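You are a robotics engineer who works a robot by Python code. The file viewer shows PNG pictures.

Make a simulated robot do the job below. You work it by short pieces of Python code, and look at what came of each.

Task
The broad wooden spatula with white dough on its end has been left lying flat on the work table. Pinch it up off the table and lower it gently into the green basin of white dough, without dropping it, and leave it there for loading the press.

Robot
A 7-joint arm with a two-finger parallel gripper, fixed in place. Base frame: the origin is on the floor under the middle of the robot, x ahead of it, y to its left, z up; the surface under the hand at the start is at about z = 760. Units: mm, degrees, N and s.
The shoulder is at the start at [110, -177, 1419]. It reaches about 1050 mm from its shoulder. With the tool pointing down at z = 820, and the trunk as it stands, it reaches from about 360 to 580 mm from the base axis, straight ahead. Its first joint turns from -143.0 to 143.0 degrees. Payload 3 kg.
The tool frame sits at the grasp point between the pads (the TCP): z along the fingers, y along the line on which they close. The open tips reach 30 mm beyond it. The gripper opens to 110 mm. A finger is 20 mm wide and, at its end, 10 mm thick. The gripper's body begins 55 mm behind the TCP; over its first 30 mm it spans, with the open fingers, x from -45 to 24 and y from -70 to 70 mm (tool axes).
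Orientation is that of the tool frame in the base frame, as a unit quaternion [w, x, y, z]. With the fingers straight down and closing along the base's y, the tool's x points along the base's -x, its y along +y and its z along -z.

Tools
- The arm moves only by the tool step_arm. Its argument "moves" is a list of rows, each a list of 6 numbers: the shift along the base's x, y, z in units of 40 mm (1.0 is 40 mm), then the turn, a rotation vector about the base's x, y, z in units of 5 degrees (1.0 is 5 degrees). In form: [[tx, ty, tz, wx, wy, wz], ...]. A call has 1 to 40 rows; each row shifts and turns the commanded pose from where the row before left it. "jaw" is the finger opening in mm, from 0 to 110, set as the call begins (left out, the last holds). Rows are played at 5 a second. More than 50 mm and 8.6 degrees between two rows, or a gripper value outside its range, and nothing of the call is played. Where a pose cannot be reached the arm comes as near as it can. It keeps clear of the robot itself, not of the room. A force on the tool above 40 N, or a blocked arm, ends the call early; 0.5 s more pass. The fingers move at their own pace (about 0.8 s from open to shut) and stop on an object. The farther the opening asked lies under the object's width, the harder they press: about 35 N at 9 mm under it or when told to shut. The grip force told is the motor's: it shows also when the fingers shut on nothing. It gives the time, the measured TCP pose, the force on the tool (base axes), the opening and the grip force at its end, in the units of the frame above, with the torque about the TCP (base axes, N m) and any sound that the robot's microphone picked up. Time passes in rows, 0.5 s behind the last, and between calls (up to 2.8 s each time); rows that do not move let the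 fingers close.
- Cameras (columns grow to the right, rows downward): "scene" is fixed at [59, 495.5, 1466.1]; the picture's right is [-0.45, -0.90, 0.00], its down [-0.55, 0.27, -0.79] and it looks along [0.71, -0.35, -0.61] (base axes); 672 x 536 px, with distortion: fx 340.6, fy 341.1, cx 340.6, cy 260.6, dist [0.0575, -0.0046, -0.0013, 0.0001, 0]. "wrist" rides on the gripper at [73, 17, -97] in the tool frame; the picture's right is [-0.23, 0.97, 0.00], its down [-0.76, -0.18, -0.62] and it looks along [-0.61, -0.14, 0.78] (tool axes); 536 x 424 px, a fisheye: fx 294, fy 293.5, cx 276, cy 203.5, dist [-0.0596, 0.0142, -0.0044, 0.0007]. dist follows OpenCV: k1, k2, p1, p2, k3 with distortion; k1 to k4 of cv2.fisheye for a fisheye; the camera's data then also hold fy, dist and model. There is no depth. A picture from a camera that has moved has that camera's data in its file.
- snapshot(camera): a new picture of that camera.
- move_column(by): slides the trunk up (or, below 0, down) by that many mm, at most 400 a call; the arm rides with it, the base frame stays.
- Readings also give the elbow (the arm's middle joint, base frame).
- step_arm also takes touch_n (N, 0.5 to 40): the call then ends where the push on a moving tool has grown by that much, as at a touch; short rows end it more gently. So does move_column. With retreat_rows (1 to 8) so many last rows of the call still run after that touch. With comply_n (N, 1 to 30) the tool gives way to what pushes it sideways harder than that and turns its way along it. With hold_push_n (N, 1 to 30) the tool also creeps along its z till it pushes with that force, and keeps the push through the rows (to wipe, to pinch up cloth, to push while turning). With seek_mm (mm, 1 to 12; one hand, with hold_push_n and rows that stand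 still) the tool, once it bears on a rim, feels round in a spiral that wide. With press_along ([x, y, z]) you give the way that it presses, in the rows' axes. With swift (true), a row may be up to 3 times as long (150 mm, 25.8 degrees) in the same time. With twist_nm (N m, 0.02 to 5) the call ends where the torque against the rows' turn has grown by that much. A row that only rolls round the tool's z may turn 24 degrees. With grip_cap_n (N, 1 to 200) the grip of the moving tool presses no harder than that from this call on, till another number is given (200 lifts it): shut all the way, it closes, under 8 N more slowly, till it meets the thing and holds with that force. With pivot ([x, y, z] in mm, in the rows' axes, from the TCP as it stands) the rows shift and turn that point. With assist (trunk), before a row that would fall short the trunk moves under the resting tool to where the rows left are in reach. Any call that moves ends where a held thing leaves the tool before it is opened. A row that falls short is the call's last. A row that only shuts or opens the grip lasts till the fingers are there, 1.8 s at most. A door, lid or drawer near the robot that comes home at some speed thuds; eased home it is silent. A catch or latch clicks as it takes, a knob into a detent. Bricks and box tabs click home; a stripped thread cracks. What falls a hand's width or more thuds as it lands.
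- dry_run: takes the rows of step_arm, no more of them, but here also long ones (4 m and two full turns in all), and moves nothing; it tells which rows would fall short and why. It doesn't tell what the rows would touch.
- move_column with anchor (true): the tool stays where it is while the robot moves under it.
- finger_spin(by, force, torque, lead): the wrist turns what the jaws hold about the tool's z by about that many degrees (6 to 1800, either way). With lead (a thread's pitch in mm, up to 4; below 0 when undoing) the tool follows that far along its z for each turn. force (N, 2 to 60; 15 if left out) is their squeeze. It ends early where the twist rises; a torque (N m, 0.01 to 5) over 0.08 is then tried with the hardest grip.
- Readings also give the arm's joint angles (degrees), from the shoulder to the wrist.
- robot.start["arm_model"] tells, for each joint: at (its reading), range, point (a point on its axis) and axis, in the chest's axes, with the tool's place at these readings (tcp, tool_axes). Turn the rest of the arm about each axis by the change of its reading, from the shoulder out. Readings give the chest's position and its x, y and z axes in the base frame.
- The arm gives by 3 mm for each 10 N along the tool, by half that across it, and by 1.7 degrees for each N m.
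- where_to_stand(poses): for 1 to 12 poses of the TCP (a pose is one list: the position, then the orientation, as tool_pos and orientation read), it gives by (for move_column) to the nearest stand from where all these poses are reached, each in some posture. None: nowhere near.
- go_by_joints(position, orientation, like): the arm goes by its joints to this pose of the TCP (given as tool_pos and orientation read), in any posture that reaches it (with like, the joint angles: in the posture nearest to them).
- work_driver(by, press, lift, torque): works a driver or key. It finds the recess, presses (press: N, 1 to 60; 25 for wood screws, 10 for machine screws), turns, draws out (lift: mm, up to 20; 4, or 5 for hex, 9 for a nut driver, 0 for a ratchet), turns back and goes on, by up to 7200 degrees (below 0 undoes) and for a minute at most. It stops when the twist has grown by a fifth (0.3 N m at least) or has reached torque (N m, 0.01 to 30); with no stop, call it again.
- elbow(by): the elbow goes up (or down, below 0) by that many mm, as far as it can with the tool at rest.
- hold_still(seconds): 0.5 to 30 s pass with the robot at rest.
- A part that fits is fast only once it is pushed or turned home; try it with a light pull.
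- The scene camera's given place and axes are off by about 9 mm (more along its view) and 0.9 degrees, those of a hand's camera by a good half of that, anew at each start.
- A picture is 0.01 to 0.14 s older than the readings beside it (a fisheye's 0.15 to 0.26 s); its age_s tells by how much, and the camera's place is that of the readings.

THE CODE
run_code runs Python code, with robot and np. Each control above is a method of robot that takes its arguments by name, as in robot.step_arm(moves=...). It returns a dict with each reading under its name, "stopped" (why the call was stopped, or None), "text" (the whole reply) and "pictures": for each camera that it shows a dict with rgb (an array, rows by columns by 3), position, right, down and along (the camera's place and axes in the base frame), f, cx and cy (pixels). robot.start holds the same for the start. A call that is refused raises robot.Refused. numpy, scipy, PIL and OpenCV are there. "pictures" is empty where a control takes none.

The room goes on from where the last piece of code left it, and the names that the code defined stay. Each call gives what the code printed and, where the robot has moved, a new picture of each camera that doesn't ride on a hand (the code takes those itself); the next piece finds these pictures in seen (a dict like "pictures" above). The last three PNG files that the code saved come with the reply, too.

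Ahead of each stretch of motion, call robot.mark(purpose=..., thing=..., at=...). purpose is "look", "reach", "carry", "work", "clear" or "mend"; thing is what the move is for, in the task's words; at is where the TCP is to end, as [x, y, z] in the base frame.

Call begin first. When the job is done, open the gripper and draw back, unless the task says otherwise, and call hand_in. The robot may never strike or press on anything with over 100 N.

Request:
begin()

```text
The code runs in /workdir/runs/start0.
t: 0.0
tool_pos: [559.5, 298.0, 1208.0]
orientation: [-0.001, -0.001, 1.0, 0.0]
contact_force: [-0.1, -0.2, -0.4]
ft_torque: [-0.02, -0.04, 0.02]
finger_gap: 110.2
finger_force: 0.1
joint angles: [-18.9, 37.4, -17.4, 2.5, 14.0, -39.2, 58.2]
elbow: [444.3, 114.3, 1410.8]
trunk travel left (down, up): [-726.0, 164.0]
chest position: [2.7, 0.4, 1333.7]
chest axes: [[1.0, 0.0004, -0.0019], [-0.0004, 1.0, -0.0001], [0.0019, 0.0001, 1.0]]
at 0 s; pictures: scene
```

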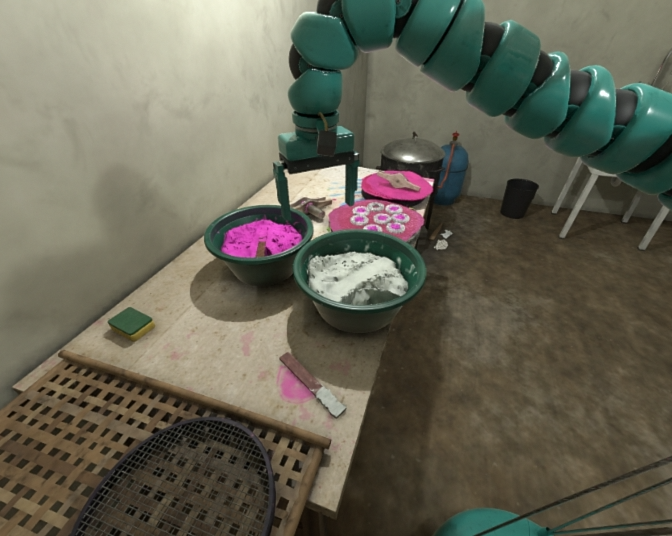

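```python
from PIL import Image
import cv2
print({k:v for k,v in robot.start.items() if k not in('pictures',)})
s=robot.snapshot(camera='scene'); w=robot.snapshot(camera='wrist')
S0=s['pictures']['scene']; W0=w['pictures']['wrist']
for P in (S0,W0): print({k:v for k,v in P.items() if k!='rgb'})
Image.fromarray(S0['rgb']).crop((190,170,450,450)).resize((1040,1120),Image.LANCZOS).save('s.png')
Image.fromarray(W0['rgb']).resize((1072,848),Image.LANCZOS).save('w.png')
```

```text
{'stopped': None, 'text': 't: 0.0\ntool_pos: [559.5, 298.0, 1208.0]\norientation: [-0.001, -0.001, 1.0, 0.0]\ncontact_force: [-0.1, -0.2, -0.4]\nft_torque: [-0.02, -0.04, 0.02]\nfinger_gap: 110.2\nfinger_force: 0.1\njoint angles: [-18.9, 37.4, -17.4, 2.5, 14.0, -39.2, 58.2]\nelbow: [444.3, 114.3, 1410.8]\ntrunk travel left (down, up): [-726.0, 164.0]\nchest position: [2.7, 0.4, 1333.7]\nchest axes: [[1.0, 0.0004, -0.0019], [-0.0004, 1.0, -0.0001], [0.0019, 0.0001, 1.0]]', 't': 0.0, 'tool_pos': [559.5, 298.0, 1208.0], 'orientation': [-0.001, -0.001, 1.0, 0.0], 'contact_force': [-0.1, -0.2, -0.4], 'ft_torque': [-0.02, -0.04, 0.02], 'finger_gap': 110.2, 'finger_force': 0.1, 'joint angles': [-18.9, 37.4, -17.4, 2.5, 14.0, -39.2, 58.2], 'elbow': [444.3, 114.3, 1410.8], 'trunk travel left (down, up)': [-726.0, 164.0], 'chest position': [2.7, 0.4, 1333.7], 'chest axes': [[1.0, 0.0004, -0.0019], [-0.0004, 1.0, -0.0001], [0.0019, 0.0001, 1.0]], 'arm_model': {'at': [-18.89, 37.41, -17.36, 2.48, 14.04, -39.24, 58.2], 'range': [[-141.0, 141.0], [-24.0, 37.0], [-36.0, 36.0], [-17.0, 37.0], [-164.0, 164.0], [-39.0, 39.0], [-172.0, 172.0]], 'point': [[107.3, -177.4, 85.3], [204.6, -144.2, -68.3], [309.7, -87.6, -20.0], [442.5, 114.3, 76.7], [472.8, 163.3, 107.1], [555.8, 297.0, 71.4], [556.0, 297.0, 11.4]], 'axis':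 [[0.0019, 0.0001, -1.0], [0.9713, -2.8384, 0.0015], [0.7194, 0.2452, -1.85], [3.0583, -2.4278, 0.8674], [0.4649, 0.7523, 0.4668], [2.5502, -1.58, 0.0069], [0.0028, 0.0001, -1.0]], 'slides': [False, False, False, False, False, False, False], 'tcp': [556.3, 297.1, -123.6], 'tool_axes': [[-1.0, -0.0004, -0.0028], [-0.0004, 1.0, 0.0001], [0.0028, 0.0001, -1.0]]}}
{'position': array([  59. ,  495.5, 1466.1]), 'right': array([-0.4453, -0.8954,  0.    ]), 'down': array([-0.5487,  0.2729, -0.7903]), 'along': array([ 0.7076, -0.3519, -0.6128]), 'f': 340.6, 'cx': 340.6, 'cy': 260.6, 'fy': 341.1, 'dist': array([ 0.0575, -0.0046, -0.0013,  0.0001,  0.    ]), 'model': 'radial', 'age_s': 0.06}
{'position': array([ 487.7,  315.1, 1304.6]), 'right': array([ 2.251e-01,  9.743e-01, -6.000e-04]), 'down': array([ 0.7628, -0.1758,  0.6223]), 'along': array([ 0.6063, -0.1406, -0.7827]), 'f': 294.0, 'cx': 276.0, 'cy': 203.5, 'fy': 293.5, 'dist': array([-0.0596,  0.0142, -0.0044,  0.0007]), 'model': 'fisheye', 'age_s': 0.218}
at 0 s; pictures: s.png, w.png
```

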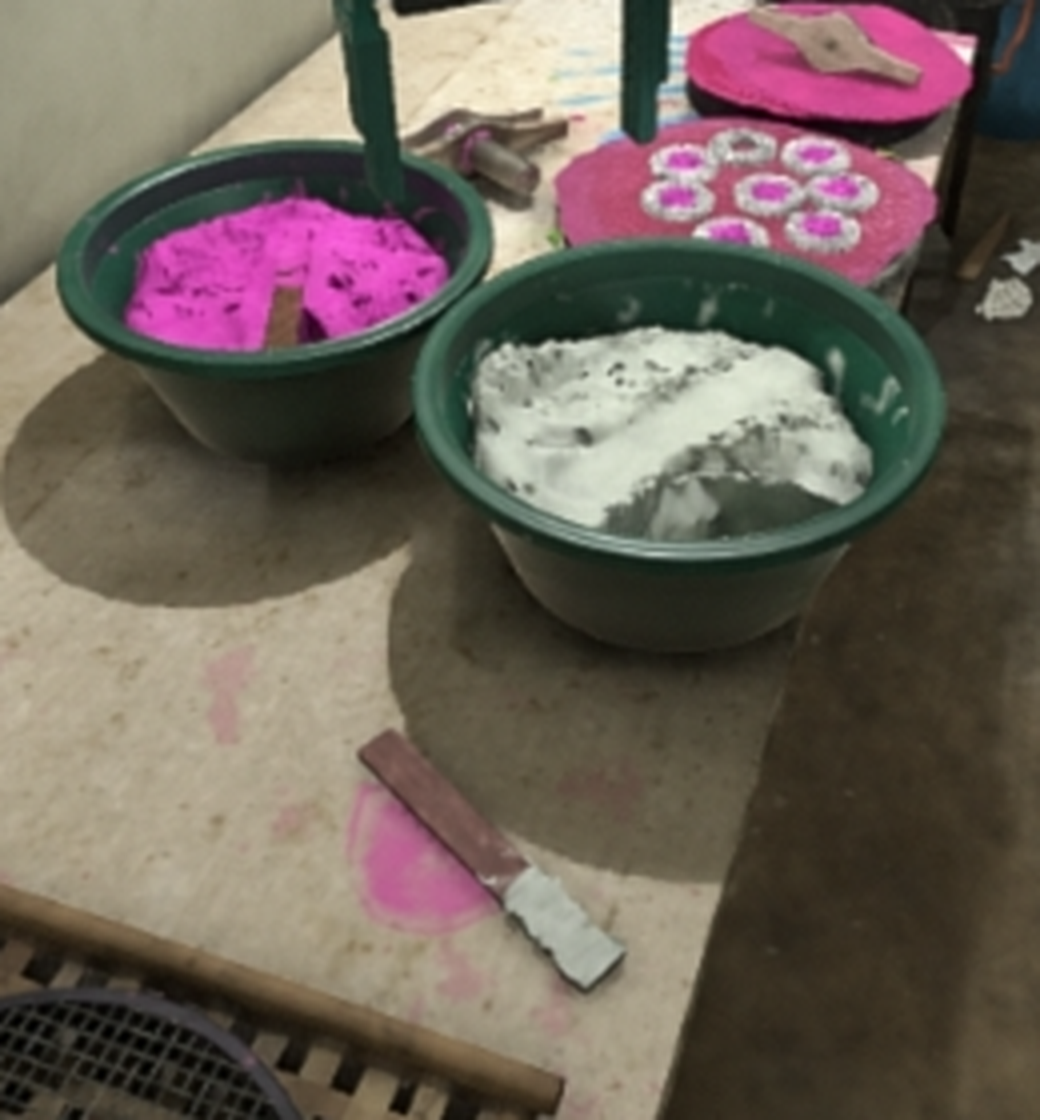

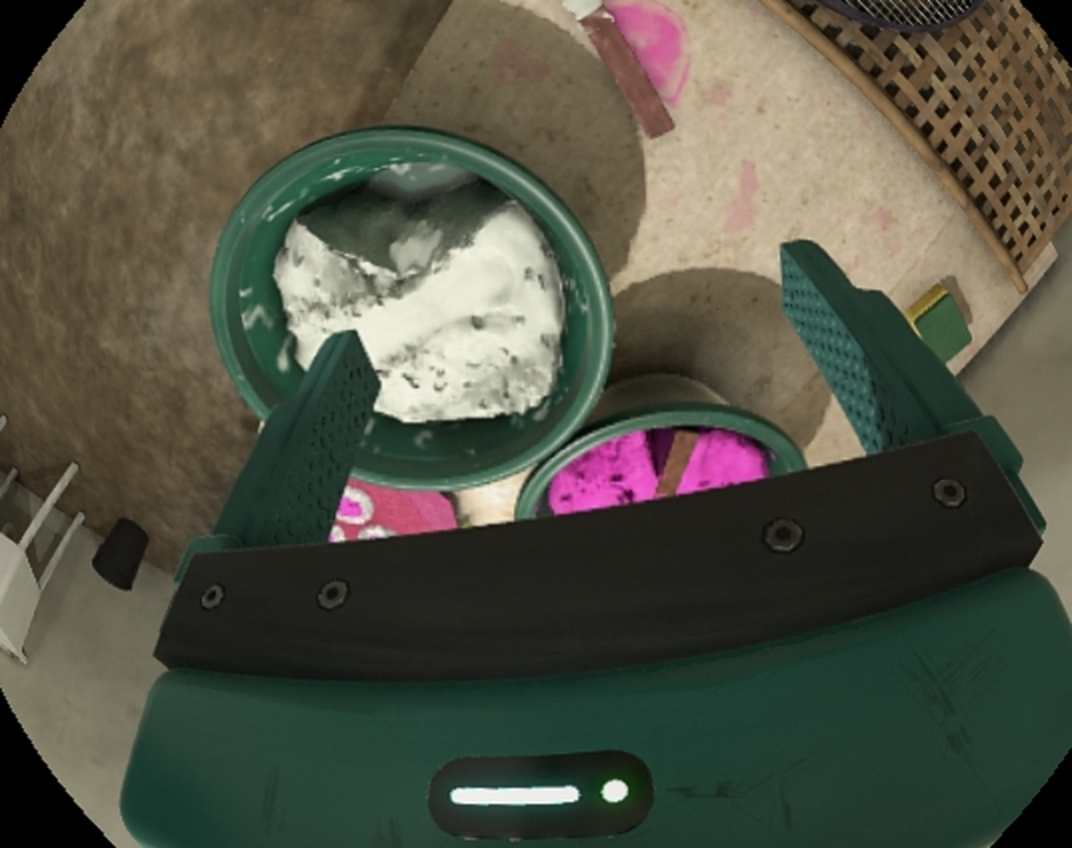

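```python
def ray(P,u,v):
    K=np.array([[P['f'],0,P['cx']],[0,P['fy'],P['cy']],[0,0,1.]])
    p=np.array([[[u,v]]],float)
    if P['model']=='fisheye': x,y=cv2.fisheye.undistortPoints(p,K,np.array(P['dist'],float))[0,0]
    else: x,y=cv2.undistortPoints(p,K,np.array(P['dist'],float))[0,0]
    d=x*P['right']+y*P['down']+P['along']; return np.array(P['position'],float),d/np.linalg.norm(d)
def atz(P,u,v,z):
    o,d=ray(P,u,v); return o+d*(z-o[2])/d[2]
def proj(P,X):
    X=np.atleast_2d(np.array(X,float))-P['position']
    C=np.stack([X@P['right'],X@P['down'],X@P['along']],1)
    K=np.array([[P['f'],0,P['cx']],[0,P['fy'],P['cy']],[0,0,1.]])
    if P['model']=='fisheye':
        r=np.hypot(C[:,0],C[:,1]); th=np.arctan2(r,C[:,2]); k=P['dist']
        td=th*(1+k[0]*th**2+k[1]*th**4+k[2]*th**6+k[3]*th**8)
        return np.stack([P['cx']+P['f']*td*C[:,0]/r,P['cy']+P['fy']*td*C[:,1]/r],1)
    return cv2.projectPoints(C,np.zeros(3),np.zeros(3),K,np.array(P['dist'],float))[0][:,0]
def tri(*obs):
    A=np.zeros((3,3));b=np.zeros(3);R=[]
    for P,u,v in obs:
        o,d=ray(P,u,v);M=np.eye(3)-np.outer(d,d);A+=M;b+=M@o;R.append((o,M))
    X=np.linalg.solve(A,b); return X,[round(float(np.linalg.norm(M@(X-o))),1) for o,M in R]
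np.set_printoptions(precision=1,suppress=True)
sc=lambda x,y:(190+(x+.5)/4-.5,170+(y+.5)/4-.5)
wc=lambda x,y:((x+.5)/2-.5,(y+.5)/2-.5)
for n,p in dict(h1=(391,729),h2=(358,752),t1=(625,950),t2=(583,987),m1=(533,866),m2=(503,897)).items(): print(n,atz(S0,*sc(*p),768))
for n,p in dict(h1=(651,138),h2=(675,127),m1=(580,20),m2=(606,9)).items(): print(n,atz(W0,*wc(*p),768))
print(tri((S0,*sc(391,729)),(W0,*wc(651,138))),tri((S0,*sc(358,752)),(W0,*wc(675,127))))
from scipy.optimize import least_squares
rs=[(414,390),(430,330),(480,284),(560,251),(660,238),(760,247),(850,280),(915,332),(944,400),(930,465),(880,520),(800,556),(700,569),(600,562),(510,527),(445,470)]
rw=[(210,295),(225,220),(270,168),(330,136),(400,126),(470,139),(540,180),(590,240),(613,320),(602,390),(560,443),(500,476),(430,489),(360,480),(255,410),(222,355)]
for z in (880,900,920,940):
  for P,pts,f in((S0,rs,sc),(W0,rw,wc)):
    X=np.array([atz(P,*f(*p),z) for p in pts])
    r=least_squares(lambda c:np.hypot(X[:,0]-c[0],X[:,1]-c[1])-c[2],[600,100,150]); print(z,r.x,np.std(r.fun).round(1))
Image.fromarray(W0['rgb']).crop((95,50,320,255)).resize((1125,1025),Image.LANCZOS).save('w.png')
Image.fromarray(S0['rgb']).crop((285,220,435,340)).resize((1200,960),Image.LANCZOS).save('s.png')
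```

```text
h1 [593.7 376.9 768. ]
h2 [586.7 400.4 768. ]
t1 [402.5 312.1 768. ]
t2 [394.5 340.9 768. ]
m1 [469.3 336.2 768. ]
m2 [459.6 358.6 768. ]
h1 [615.  378.2 768. ]
h2 [607.7 402.4 768. ]
m1 [490.  338.7 768. ]
m2 [483.7 363.2 768. ]
(array([618.8, 376.6, 739.7]), [5.5, 5.5]) (array([610.5, 401.5, 741.6]), [5.8, 5.8])
880 [699.3 121.  181.7] 1.5
880 [711.  122.6 188.5] 1.1
900 [677.4 133.7 175.5] 1.5
900 [700.5 131.7 179.7] 1.0
920 [655.6 146.5 169.3] 1.4
920 [690.  140.7 170.8] 1.0
940 [633.7 159.3 163.1] 1.4
940 [679.4 149.8 161.9] 0.9
at 0 s; pictures: w.png, s.png
```

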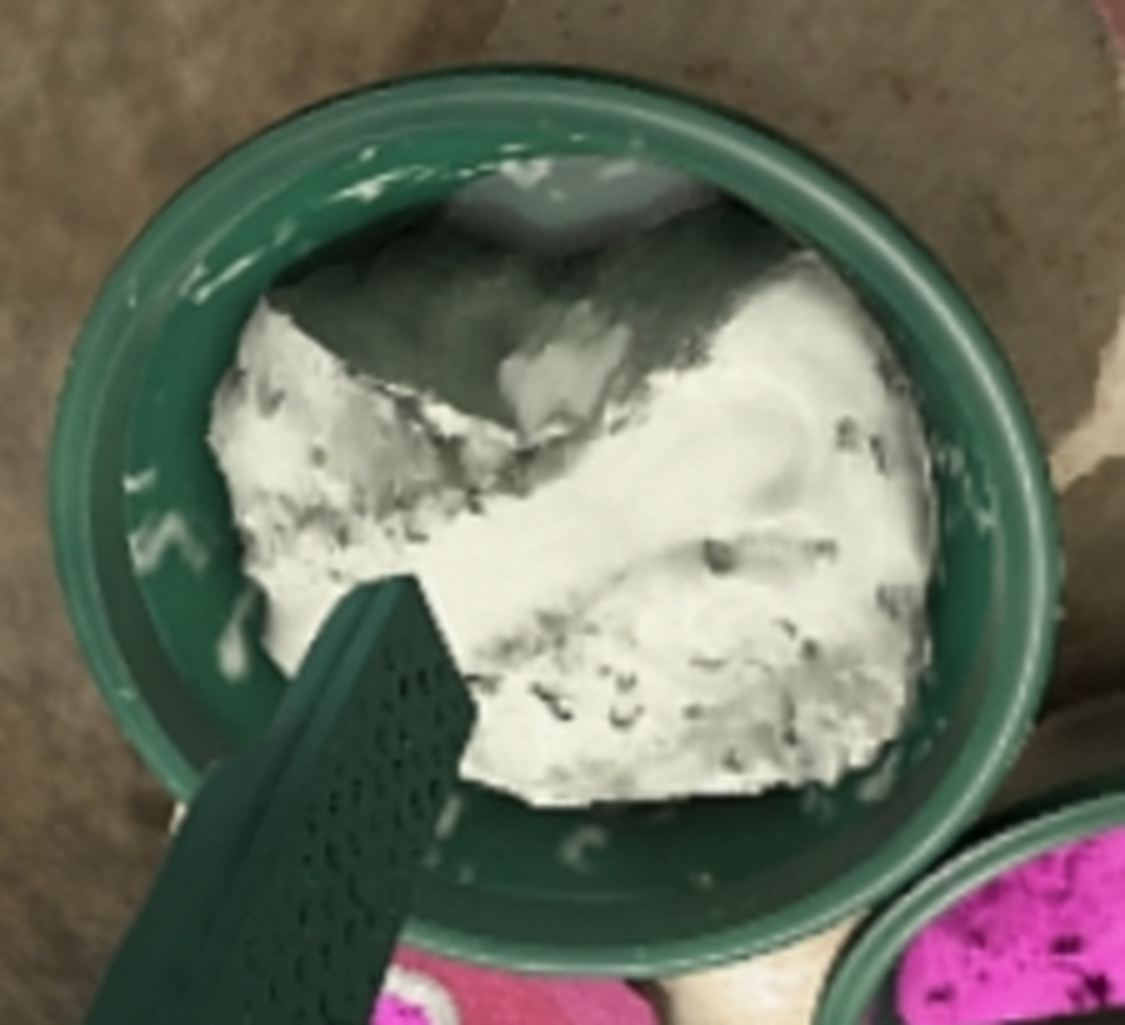

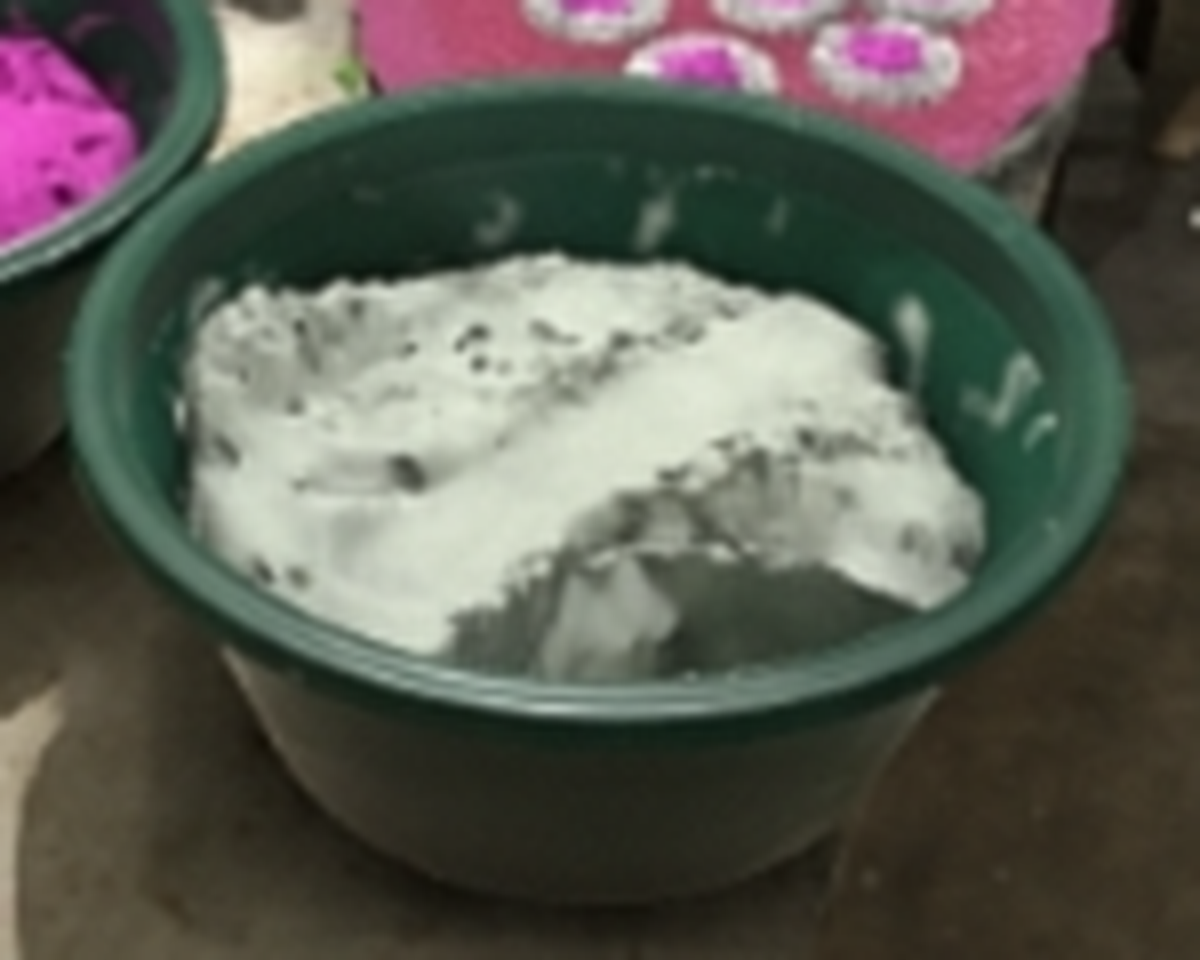

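```python
from scipy.spatial.transform import Rotation as Rot
s8=lambda x,y:(285+(x+.5)/8-.5,220+(y+.5)/8-.5)
w5=lambda x,y:(95+(x+.5)/5-.5,50+(y+.5)/5-.5)
pairs=[((405,470),(717,555)),((263,572),(878,450)),((297,577),(847,432)),((475,335),(625,717)),((479,363),(626,683)),((548,330),(555,705)),((222,447),(893,600)),((295,405),(810,648)),((808,438),(412,522)),((843,495),(318,457)),((497,215),(585,850)),((910,318),(233,655)),((1042,425),(138,482)),((630,562),(522,432))]
for a,b in pairs: print(a,b,*tri((S0,*s8(*a)),(W0,*w5(*b))))
R0=Rot.from_quat([0,1,0,0])
def Q(R): q=R.as_quat(); return [float(q[3]),*map(float,q[:3])]
def yawR(y): return Rot.from_euler('z',y,degrees=True)*R0
for poses in ([[510,358,792,*Q(yawR(18))]],[[510,358,792,*Q(yawR(18))],[510,358,980,*Q(yawR(18))],[715,140,980,*Q(yawR(18))],[715,140,870,*Q(yawR(18))]],
  [[510,358,792,*Q(yawR(18))],[510,358,980,*Q(yawR(18))],[715,140,980,*Q(yawR(-50))],[715,140,870,*Q(yawR(-50))]]):
    print(robot.where_to_stand(poses=poses)['text'])
```

```text
(405, 470) (717, 555) [748.  174.8 810.8] [3.7, 3.7]
(263, 572) (878, 450) [713.5 247.1 819.2] [4.7, 4.7]
(297, 577) (847, 432) [702.7 238.5 822.2] [4.3, 4.3]
(475, 335) (625, 717) [824.1 107.1 796.7] [3.7, 3.7]
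(479, 363) (626, 683) [806.6 114.1 797.4] [3.5, 3.5]
(548, 330) (555, 705) [808.   81.7 801.5] [2.7, 2.7]
(222, 447) (893, 600) [771.6 238.4 829.1] [5.4, 5.4]
(295, 405) (810, 648) [793.3 199.8 818. ] [4.8, 4.8]
(808, 438) (412, 522) [702.2  42.9 805.3] [16.2, 16.2]
(843, 495) (318, 457) [664.4  34.3 809.6] [0.3, 0.3]
(497, 215) (585, 850) [894.7  60.7 795.5] [3.6, 3.6]
(910, 318) (233, 655) [740.4 -47.  811.3] [0.7, 0.7]
(1042, 425) (138, 482) [640.3 -32.3 836.3] [0.2, 0.2]
(630, 562) (522, 432) [685.9 111.5 790.1] [1.6, 1.6]
by: -300.0
by: -200.0
by: -200.0
at 0 s; pictures: scene
```

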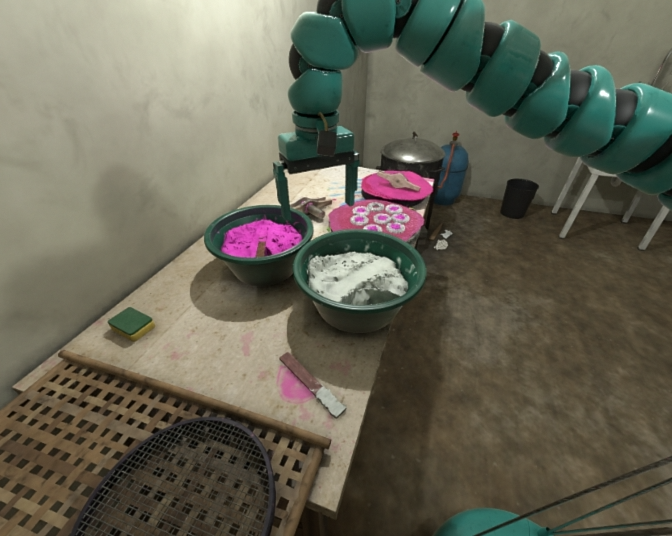

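```python
def rows_between(wps):
    out=[]
    for (p0,r0),(p1,r1) in zip(wps[:-1],wps[1:]):
        out.append([*((np.array(p1,float)-np.array(p0,float))/40),*((r1*r0.inv()).as_rotvec(degrees=True)/5)])
    return [[float(x) for x in r] for r in out]
p0=np.array(robot.start['tool_pos'])
for off in (200,220):
  for yy in (18,-40,60):
    o=np.array([0,0,off])
    wps=[(p0,R0)]+[(np.array(p)+o,yawR(y)) for p,y in [((515,360,880),18),((515,360,790),18),((520,355,900),18),((550,320,965),18),((720,140,965),yy),((730,130,850),yy),((730,130,990),yy)]]
    print(off,yy,robot.dry_run(moves=rows_between(wps))['text'])
```

```text
200 18 would fall short: row 7 (row 7: the arm can't take that pose from this posture; short by 35.0 mm and 0.0 degrees; the last pose is in reach with the trunk moved by 50.0 mm; with assist the robot looks for a place from which the rows are in reach)
200 -40 would fall short: row 5, 7 (row 5: joint 2 at its end (1 is at the shoulder); short by 8.0 mm and 2.0 degrees; the last pose is in reach with the trunk moved by 50.0 mm; with assist the robot looks for a place from which the rows are in reach)
200 60 would fall short: row 7 (row 7: the arm can't take that pose from this posture; short by 37.0 mm and 0.0 degrees; the last pose is in reach with the trunk moved by 50.0 mm; with assist the robot looks for a place from which the rows are in reach)
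220 18 would fall short: row 5, 7 (row 5: joint 2 at its end (1 is at the shoulder); short by 10.0 mm and 0.0 degrees; the last pose is in reach with the trunk moved by 100.0 mm; with assist the robot looks for a place from which the rows are in reach)
220 -40 would fall short: row 5, 7 (row 5: joint 2 at its end (1 is at the shoulder); short by 20.0 mm and 4.0 degrees; the last pose is in reach with the trunk moved by 100.0 mm; with assist the robot looks for a place from which the rows are in reach)
220 60 would fall short: row 5, 7 (row 5: joint 2, 6 at its end (1 is at the shoulder); short by 10.0 mm and 2.0 degrees; the last pose is in reach with the trunk moved by 100.0 mm; with assist the robot looks for a place from which the rows are in reach)
at 0 s; pictures: scene
```

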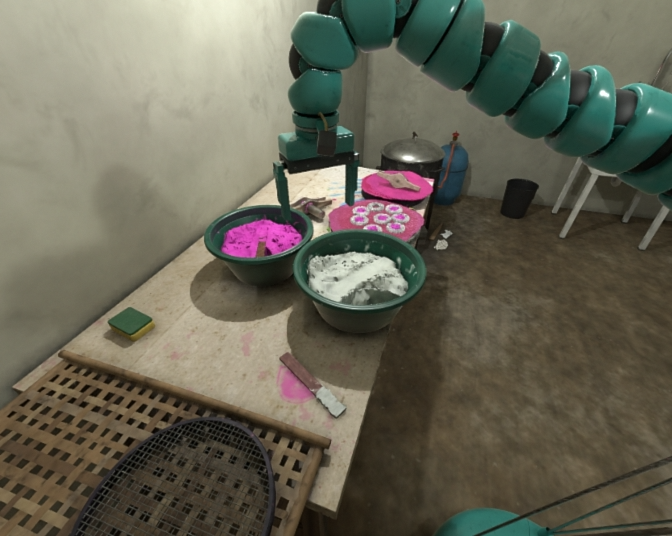

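```python
for off in (140,160,180,190):
  for yy in (18,-50,70):
    o=np.array([0,0,off])
    wps=[(p0,R0)]+[(np.array(p)+o,yawR(y)) for p,y in [((515,360,880),18),((515,360,785),18),((520,355,900),18),((550,320,960),18),((720,140,960),yy),((730,130,850),yy),((730,130,980),yy)]]
    print(off,yy,robot.dry_run(moves=rows_between(wps))['text'])
```

```text
140 18 every row is in reach
140 -50 every row is in reach
140 70 every row is in reach
160 18 every row is in reach
160 -50 every row is in reach
160 70 every row is in reach
180 18 every row is in reach
180 -50 would fall short: row 7 (row 7: the arm can't take that pose from this posture; short by 10.0 mm and 0.0 degrees; the last pose is in reach with the trunk moved by 50.0 mm; with assist the robot looks for a place from which the rows are in reach)
180 70 would fall short: row 7 (row 7: the arm can't take that pose from this posture; short by 11.0 mm and 0.0 degrees; the last pose is in reach with the trunk moved by 50.0 mm; with assist the robot looks for a place from which the rows are in reach)
190 18 would fall short: row 7 (row 7: joint 2 at its end (1 is at the shoulder); short by 11.0 mm and 0.0 degrees; the last pose is in reach with the trunk moved by 50.0 mm; with assist the robot looks for a place from which the rows are in reach)
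190 -50 would fall short: row 7 (row 7: joint 2 at its end (1 is at the shoulder); short by 20.0 mm and 0.0 degrees; the last pose is in reach with the trunk moved by 50.0 mm; with assist the robot looks for a place from which the rows are in reach)
190 70 would fall short: row 7 (row 7: the arm can't take that pose from this posture; short by 22.0 mm and 0.0 degrees; the last pose is in reach with the trunk moved by 50.0 mm; with assist the robot looks for a place from which the rows are in reach)
at 0 s; pictures: scene
```

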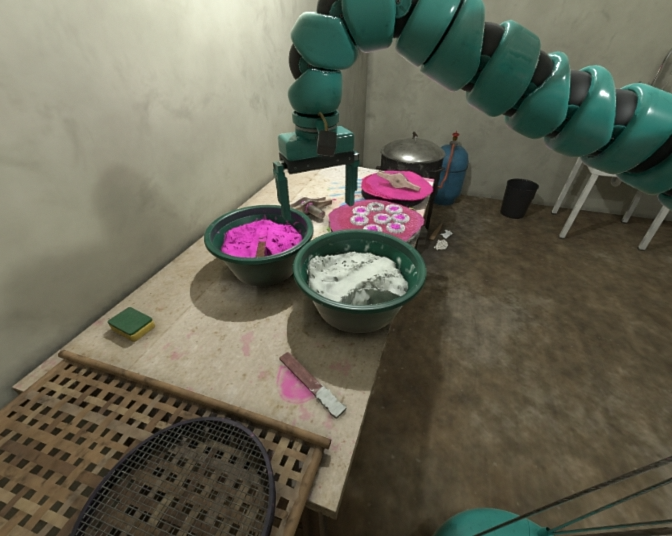

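```python
robot.mark(purpose='reach',thing='wooden spatula with white dough',at=[512,358,792])
r=robot.move_column(by=-160); print(r['text'])
w=robot.snapshot(camera='wrist'); W1=w['pictures']['wrist']; print(w['text'],{k:v for k,v in W1.items() if k!='rgb'})
Image.fromarray(W1['rgb']).resize((1072,848),Image.LANCZOS).save('w.png')
```

```text
t: 2.5
tool_pos: [561.2, 296.7, 1048.8]
orientation: [-0.001, -0.001, 1.0, 0.0]
contact_force: [-1.1, 0.8, -0.2]
ft_torque: [-0.01, 0.02, -0.03]
finger_gap: 110.2
finger_force: 0.0
joint angles: [-19.1, 37.6, -17.2, 2.2, 14.2, -39.1, 58.0]
elbow: [444.1, 115.6, 1245.1]
trunk travel left (down, up): [-566.0, 324.0]
chest position: [2.8, 0.2, 1172.3]
chest axes: [[1.0, 0.0, -0.0018], [0.0, 1.0, -0.0002], [0.0018, 0.0002, 1.0]]
taken {'position': array([ 487.6,  314. , 1143.8]), 'right': array([ 0.2,  1. , -0. ]), 'down': array([ 0.8, -0.2,  0.6]), 'along': array([ 0.6, -0.1, -0.8]), 'f': 294.0, 'cx': 276.0, 'cy': 203.5, 'fy': 293.5, 'dist': array([-0.1,  0. , -0. ,  0. ]), 'model': 'fisheye', 'age_s': 0.24}
at 2 s; pictures: scene, w.png
```

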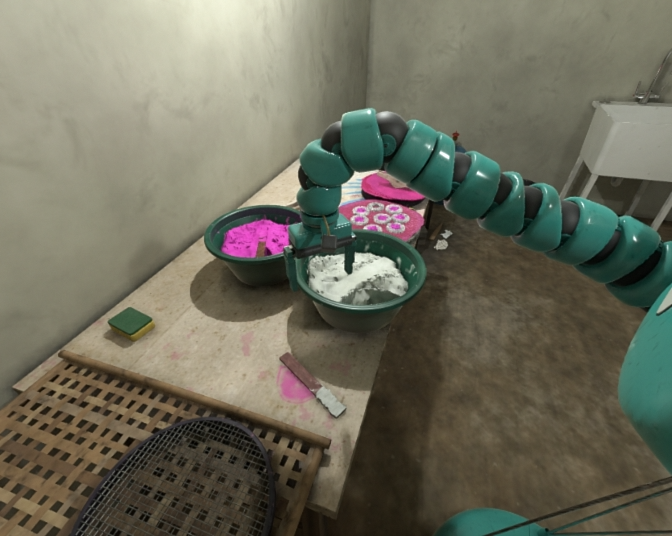

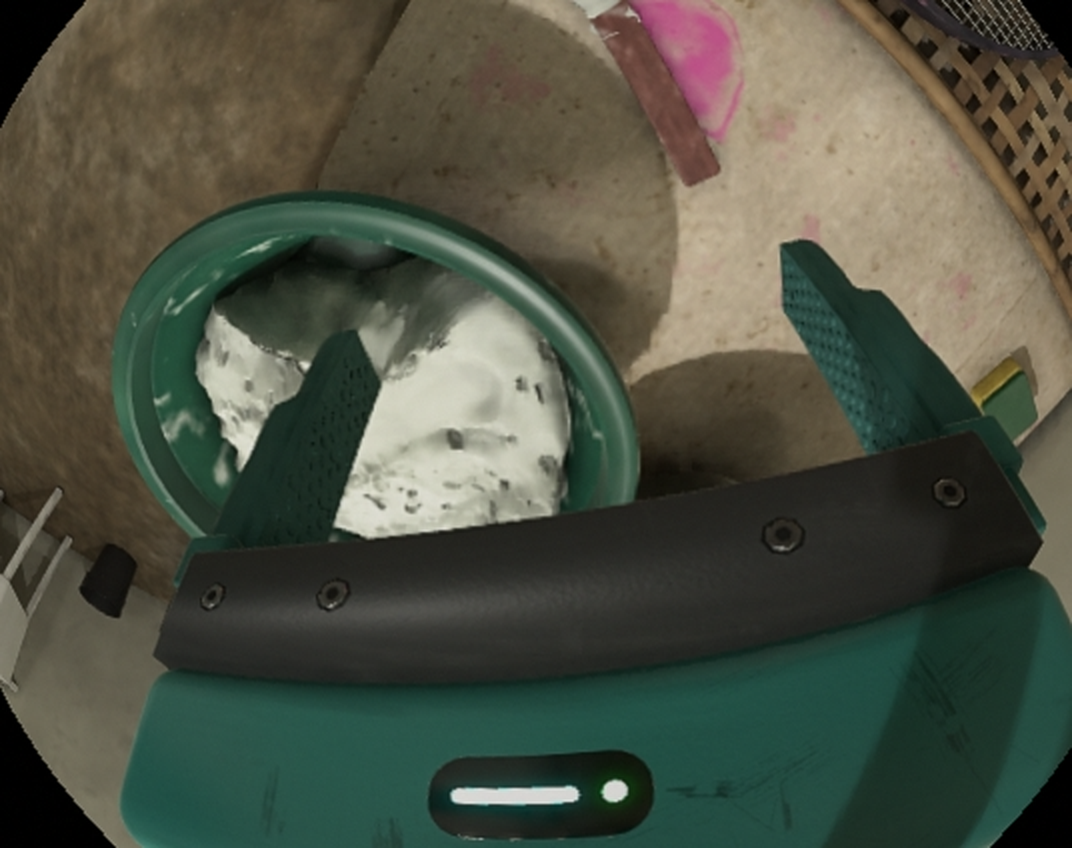

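```python
S1=seen['scene']
for a,b in [((651,138),(688,186)),((675,127),(720,171)),((477,322),(455,438)),((529,273),(521,384)),((541,280),(538,395)),((547,340),(547,462)),((514,359),(493,488)),((317,283),(246,386)),((297,260),(219,360))]:
    print(a,*tri((W0,*wc(*a)),(W1,*wc(*b))))
for n,p in dict(h1=(688,186),h2=(720,171),m1=(590,20),m2=(627,2)).items(): print(n,atz(W1,*wc(*p),768))
rw1=[(112,370),(122,305),(160,250),(230,207),(310,191),(400,203),(490,238),(570,302),(622,380),(640,460),(125,440),(165,510)]
for z in (860,880,900,920):
  for P,pts,f in((W0,rw,wc),(W1,rw1,wc)):
    X=np.array([atz(P,*f(*p),z) for p in pts])
    r=least_squares(lambda c:np.hypot(X[:,0]-c[0],X[:,1]-c[1])-c[2],[600,100,150]); print(z,r.x,np.std(r.fun).round(1))
def ortho(P,z,x0,x1,y0,y1,res=0.5):
    xs=np.arange(x1,x0,-res); ys=np.arange(y1,y0,-res)
    X,Y=np.meshgrid(xs,ys,indexing='ij')
    uv=proj(P,np.stack([X.ravel(),Y.ravel(),np.full(X.size,z)],1)).reshape(*X.shape,2).astype(np.float32)
    return cv2.remap(P['rgb'],uv[...,0],uv[...,1],cv2.INTER_CUBIC)
Image.fromarray(np.hstack([ortho(P,762,370,700,250,470) for P in (S0,W0,W1)])).save('o.png')
```

```text
(651, 138) [617.5 378.8 758.3] [0.6, 0.6]
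(675, 127) [611.4 404.3 752.8] [0.7, 0.7]
(477, 322) [734.3 186.3 839.7] [0.4, 0.4]
(529, 273) [692.1 246.4 850.8] [0.7, 0.7]
(541, 280) [698.1 255.7 857.1] [0.5, 0.5]
(547, 340) [763.7 245.4 847.3] [0.4, 0.4]
(514, 359) [762.7 211.7 867.4] [4.2, 4.2]
(317, 283) [650.7  55.1 847. ] [1.1, 1.1]
(297, 260) [622.1  48.5 851.6] [0.3, 0.3]
h1 [614.5 376.7 768. ]
h2 [607.  400.3 768. ]
m1 [490.4 336.1 768. ]
m2 [482.2 361.  768. ]
860 [721.5 113.5 197.4] 1.1
860 [736.8 101.  211.5] 1.4
880 [711.  122.6 188.5] 1.1
880 [719.2 116.  196.6] 1.3
900 [700.5 131.7 179.7] 1.0
900 [701.6 131.  181.7] 1.2
920 [690.  140.7 170.8] 1.0
920 [684.1 146.  166.8] 1.1
at 2 s; pictures: o.png
```

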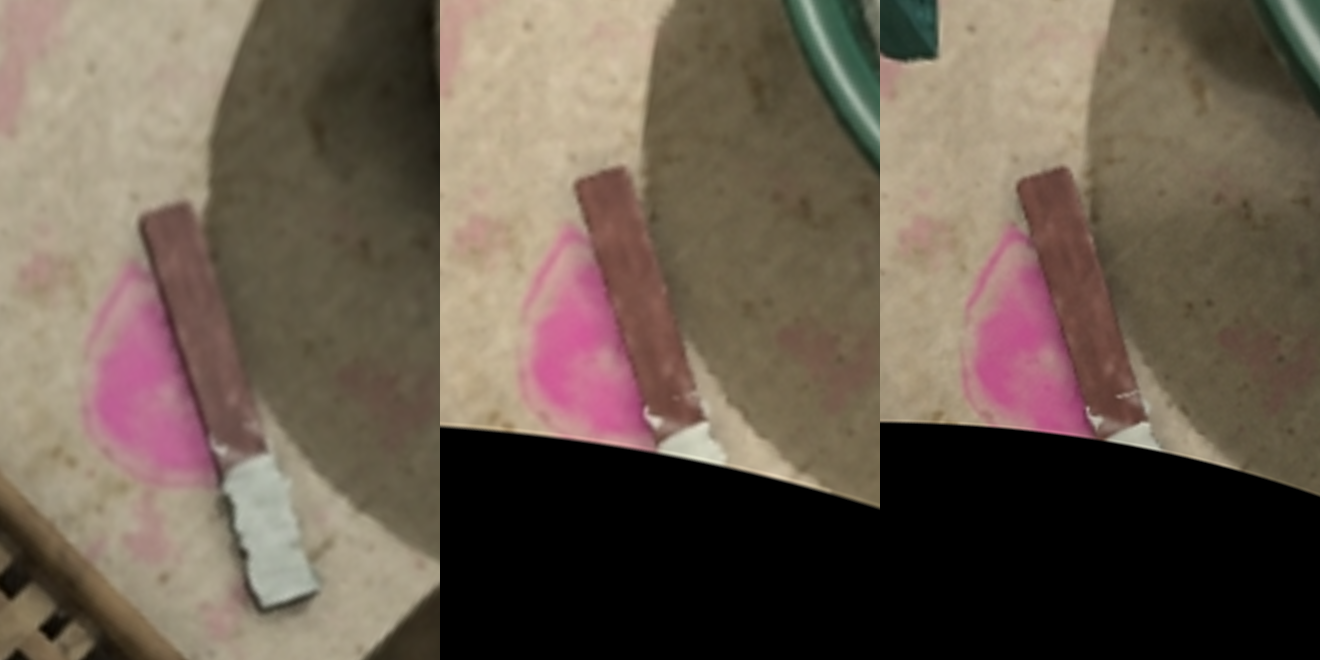

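```python
def RofQ(q): return Rot.from_quat([q[1],q[2],q[3],q[0]])
def path_rows(pts,Ra,Rb,n,rot_span=(0,1),ease=True):
    # Bezier through control points pts, eased by arc length
    from math import comb
    pts=np.array(pts,float); m=len(pts)-1; t=np.linspace(0,1,400)
    C=sum(comb(m,i)*((1-t)**(m-i)*t**i)[:,None]*pts[i] for i in range(m+1))
    L=np.r_[0,np.cumsum(np.linalg.norm(np.diff(C,axis=0),axis=1))]; L/=L[-1]
    u=np.linspace(0,1,n+1); s=0.5-0.5*np.cos(np.pi*u) if ease else u
    if ease: s=0.75*s+0.25*u
    Pp=np.stack([np.interp(s,L,C[:,k]) for k in range(3)],1)
    rv=(Rb*Ra.inv()).as_rotvec(degrees=True); f=np.clip((s-rot_span[0])/(rot_span[1]-rot_span[0]),0,1)
    return [[*map(float,(Pp[i+1]-Pp[i])/40),*map(float,rv*(f[i+1]-f[i])/5)] for i in range(n)],Pp
cur=np.array(r['tool_pos'])
rows,Pp=path_rows([cur,(506,355,980),(506,355,850)],RofQ(r['orientation']),yawR(18),10,rot_span=(0,0.8))
print(Pp); print(robot.dry_run(moves=rows)['text'])
robot.mark(purpose='reach',thing='wooden spatula with white dough',at=[506,355,792])
r=robot.step_arm(moves=rows,jaw=56); print(r['text'])
w=robot.snapshot(camera='wrist'); W2=w['pictures']['wrist']; print(W2['position'],W2['age_s'])
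Image.fromarray(W2['rgb']).resize((1072,848),Image.LANCZOS).save('w.png')
Image.fromarray(np.hstack([ortho(P,762,370,700,250,470) for P in (W0,W1,W2)])).save('o.png')
```

```text
Traceback (most recent call last):
  File "code8", line 14, in <module>
    cur=np.array(r['tool_pos'])
                 ~^^^^^^^^^^^^
KeyError: 'tool_pos'
at 2 s; pictures: none, as the robot has not moved
```

```python
cur=np.array([561.2,296.7,1048.8])
rows,Pp=path_rows([cur,(506,355,980),(506,355,850)],R0,yawR(18),10,rot_span=(0,0.8))
print(Pp); d=robot.dry_run(moves=rows)['text']; print(d)
if 'every row' in d:
    robot.mark(purpose='reach',thing='wooden spatula with white dough',at=[506,355,792])
    st=robot.step_arm(moves=rows,jaw=56); print(st['text'])
    w=robot.snapshot(camera='wrist'); W2=w['pictures']['wrist']; print(W2['position'],W2['age_s'])
    Image.fromarray(W2['rgb']).resize((1072,848),Image.LANCZOS).save('w.png')
    Image.fromarray(np.hstack([ortho(P,762,370,700,250,470) for P in (W0,W1,W2)])).save('o.png')
```

```text
[[ 561.2  296.7 1048.8]
 [ 556.3  301.9 1042.4]
 [ 547.9  310.8 1030.1]
 [ 537.5  321.7 1011.5]
 [ 527.   332.8  987.2]
 [ 518.2  342.1  958.8]
 [ 512.   348.7  928.9]
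 [ 508.3  352.6  900.7]
 [ 506.6  354.3  876.9]
 [ 506.1  354.9  859.6]
 [ 506.   355.   850. ]]
every row is in reach
t: 5.6
tool_pos: [505.3, 354.7, 850.0]
orientation: [-0.002, -0.155, 0.988, 0.0]
contact_force: [-0.9, -0.5, -0.6]
ft_torque: [-0.03, 0.01, 0.0]
finger_gap: 56.0
finger_force: 0.0
joint angles: [-21.0, 32.1, -22.0, -0.1, 4.6, -31.4, 47.3]
elbow: [413.0, 158.3, 1122.7]
joints allow a turn about the tool's z of: [130.0, -220.0]
trunk travel left (down, up): [-566.0, 324.0]
chest position: [2.6, 0.4, 1172.5]
chest axes: [[1.0, 0.0, -0.0017], [0.0, 1.0, -0.0003], [0.0017, 0.0003, 1.0]]
[431.4 350.3 948. ] 0.216
at 6 s; pictures: scene, w.png, o.png
```

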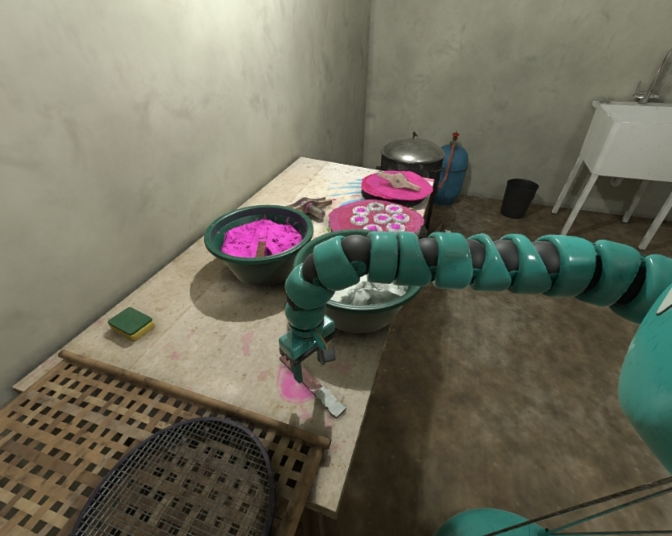

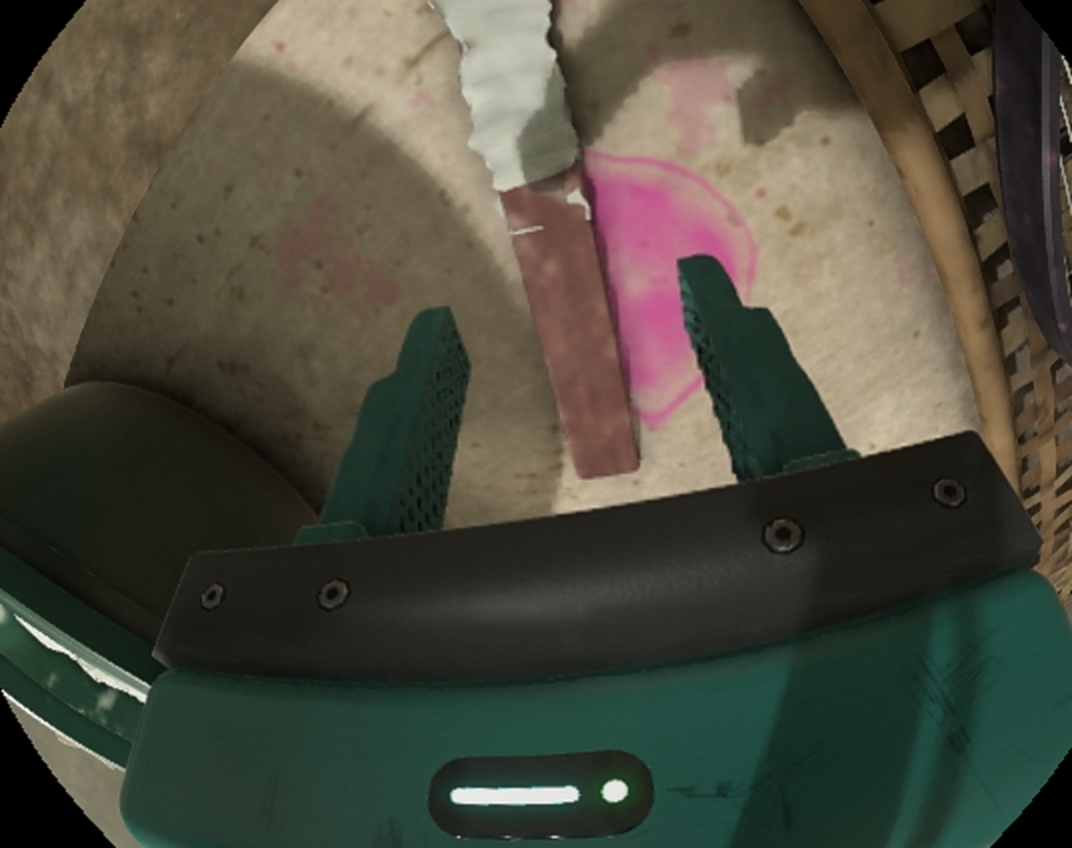

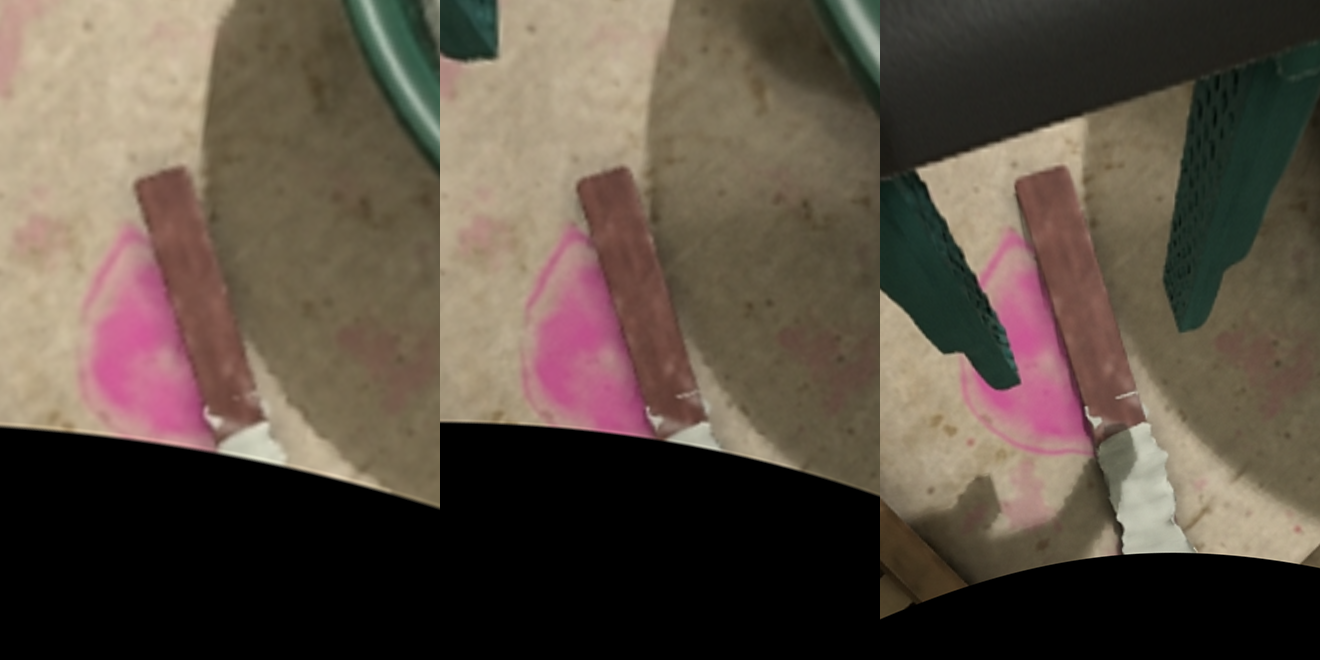

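```python
from PIL import ImageDraw
S2=seen['scene']
Rt=RofQ(st['orientation']); pt=np.array(st['tool_pos'])
print('cam in tool',Rt.inv().apply(W2['position']-pt))
im=Image.fromarray(W2['rgb']).crop((180,60,400,260)).resize((1100,1000),Image.LANCZOS); dr=ImageDraw.Draw(im)
def dot(uv,c):
    x,y=(uv[0]-180+.5)*5,(uv[1]-60+.5)*5; dr.ellipse((x-4,y-4,x+4,y+4),fill=c)
for sy in(-1,1):
    for x in(-10,0,10):
        for y in (28,38): dot(proj(W2,pt+Rt.apply([x,sy*y,30]))[0],'red')
        dot(proj(W2,pt+Rt.apply([x,sy*28,0]))[0],'orange')
    for x in(-100,-10,0,10): dot(proj(W2,pt+Rt.apply([x,sy*13,84]))[0],'blue')
im.save('w.png')
# table height by correlation of ortho patches
def g(a): 
    a=cv2.cvtColor(a,cv2.COLOR_RGB2LAB).astype(np.float32); return a
for name,box,ch in (('pink',(480,590,405,445),1),('spots',(490,530,200,300),0),('spat',(486,520,340,372),0)):
    out=[]
    for z in range(745,780,2):
        a=g(ortho(W1,z,*box))[...,ch]; b=cv2.GaussianBlur(g(ortho(W2,z,*box))[...,ch],(0,0),1.2)
        a=a-cv2.GaussianBlur(a,(0,0),10); b=b-cv2.GaussianBlur(b,(0,0),10)
        out.append((z,round(float(np.corrcoef(a.ravel(),b.ravel())[0,1]),2)))
    print(name,out)
print(tri((W1,*wc(688,186)),(W2,*wc(579,478))),tri((W1,*wc(720,171)),(W2,*wc(640,470))))
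Image.fromarray(S2['rgb']).crop((260,310,370,430)).resize((990,1080),Image.LANCZOS).save('s.png')
```

```text
cam in tool [ 72.1  18.5 -97.7]
pink [(745, 0.05), (747, 0.09), (749, 0.14), (751, 0.2), (753, 0.27), (755, 0.33), (757, 0.37), (759, 0.39), (761, 0.38), (763, 0.35), (765, 0.29), (767, 0.21), (769, 0.12), (771, 0.04), (773, -0.05), (775, -0.12), (777, -0.17), (779, -0.2)]
spots [(745, 0.04), (747, 0.09), (749, 0.19), (751, 0.35), (753, 0.58), (755, 0.82), (757, 0.9), (759, 0.75), (761, 0.47), (763, 0.24), (765, 0.1), (767, 0.02), (769, -0.01), (771, -0.02), (773, -0.02), (775, -0.01), (777, -0.01), (779, -0.01)]
spat [(745, -0.03), (747, 0.04), (749, 0.14), (751, 0.25), (753, 0.38), (755, 0.53), (757, 0.69), (759, 0.81), (761, 0.86), (763, 0.79), (765, 0.63), (767, 0.43), (769, 0.25), (771, 0.12), (773, 0.01), (775, -0.06), (777, -0.11), (779, -0.14)]
(array([616.3, 377.2, 762.7]), [0.3, 0.3]) (array([608.4, 402.3, 763.5]), [1.0, 1.0])
at 6 s; pictures: w.png, s.png
```

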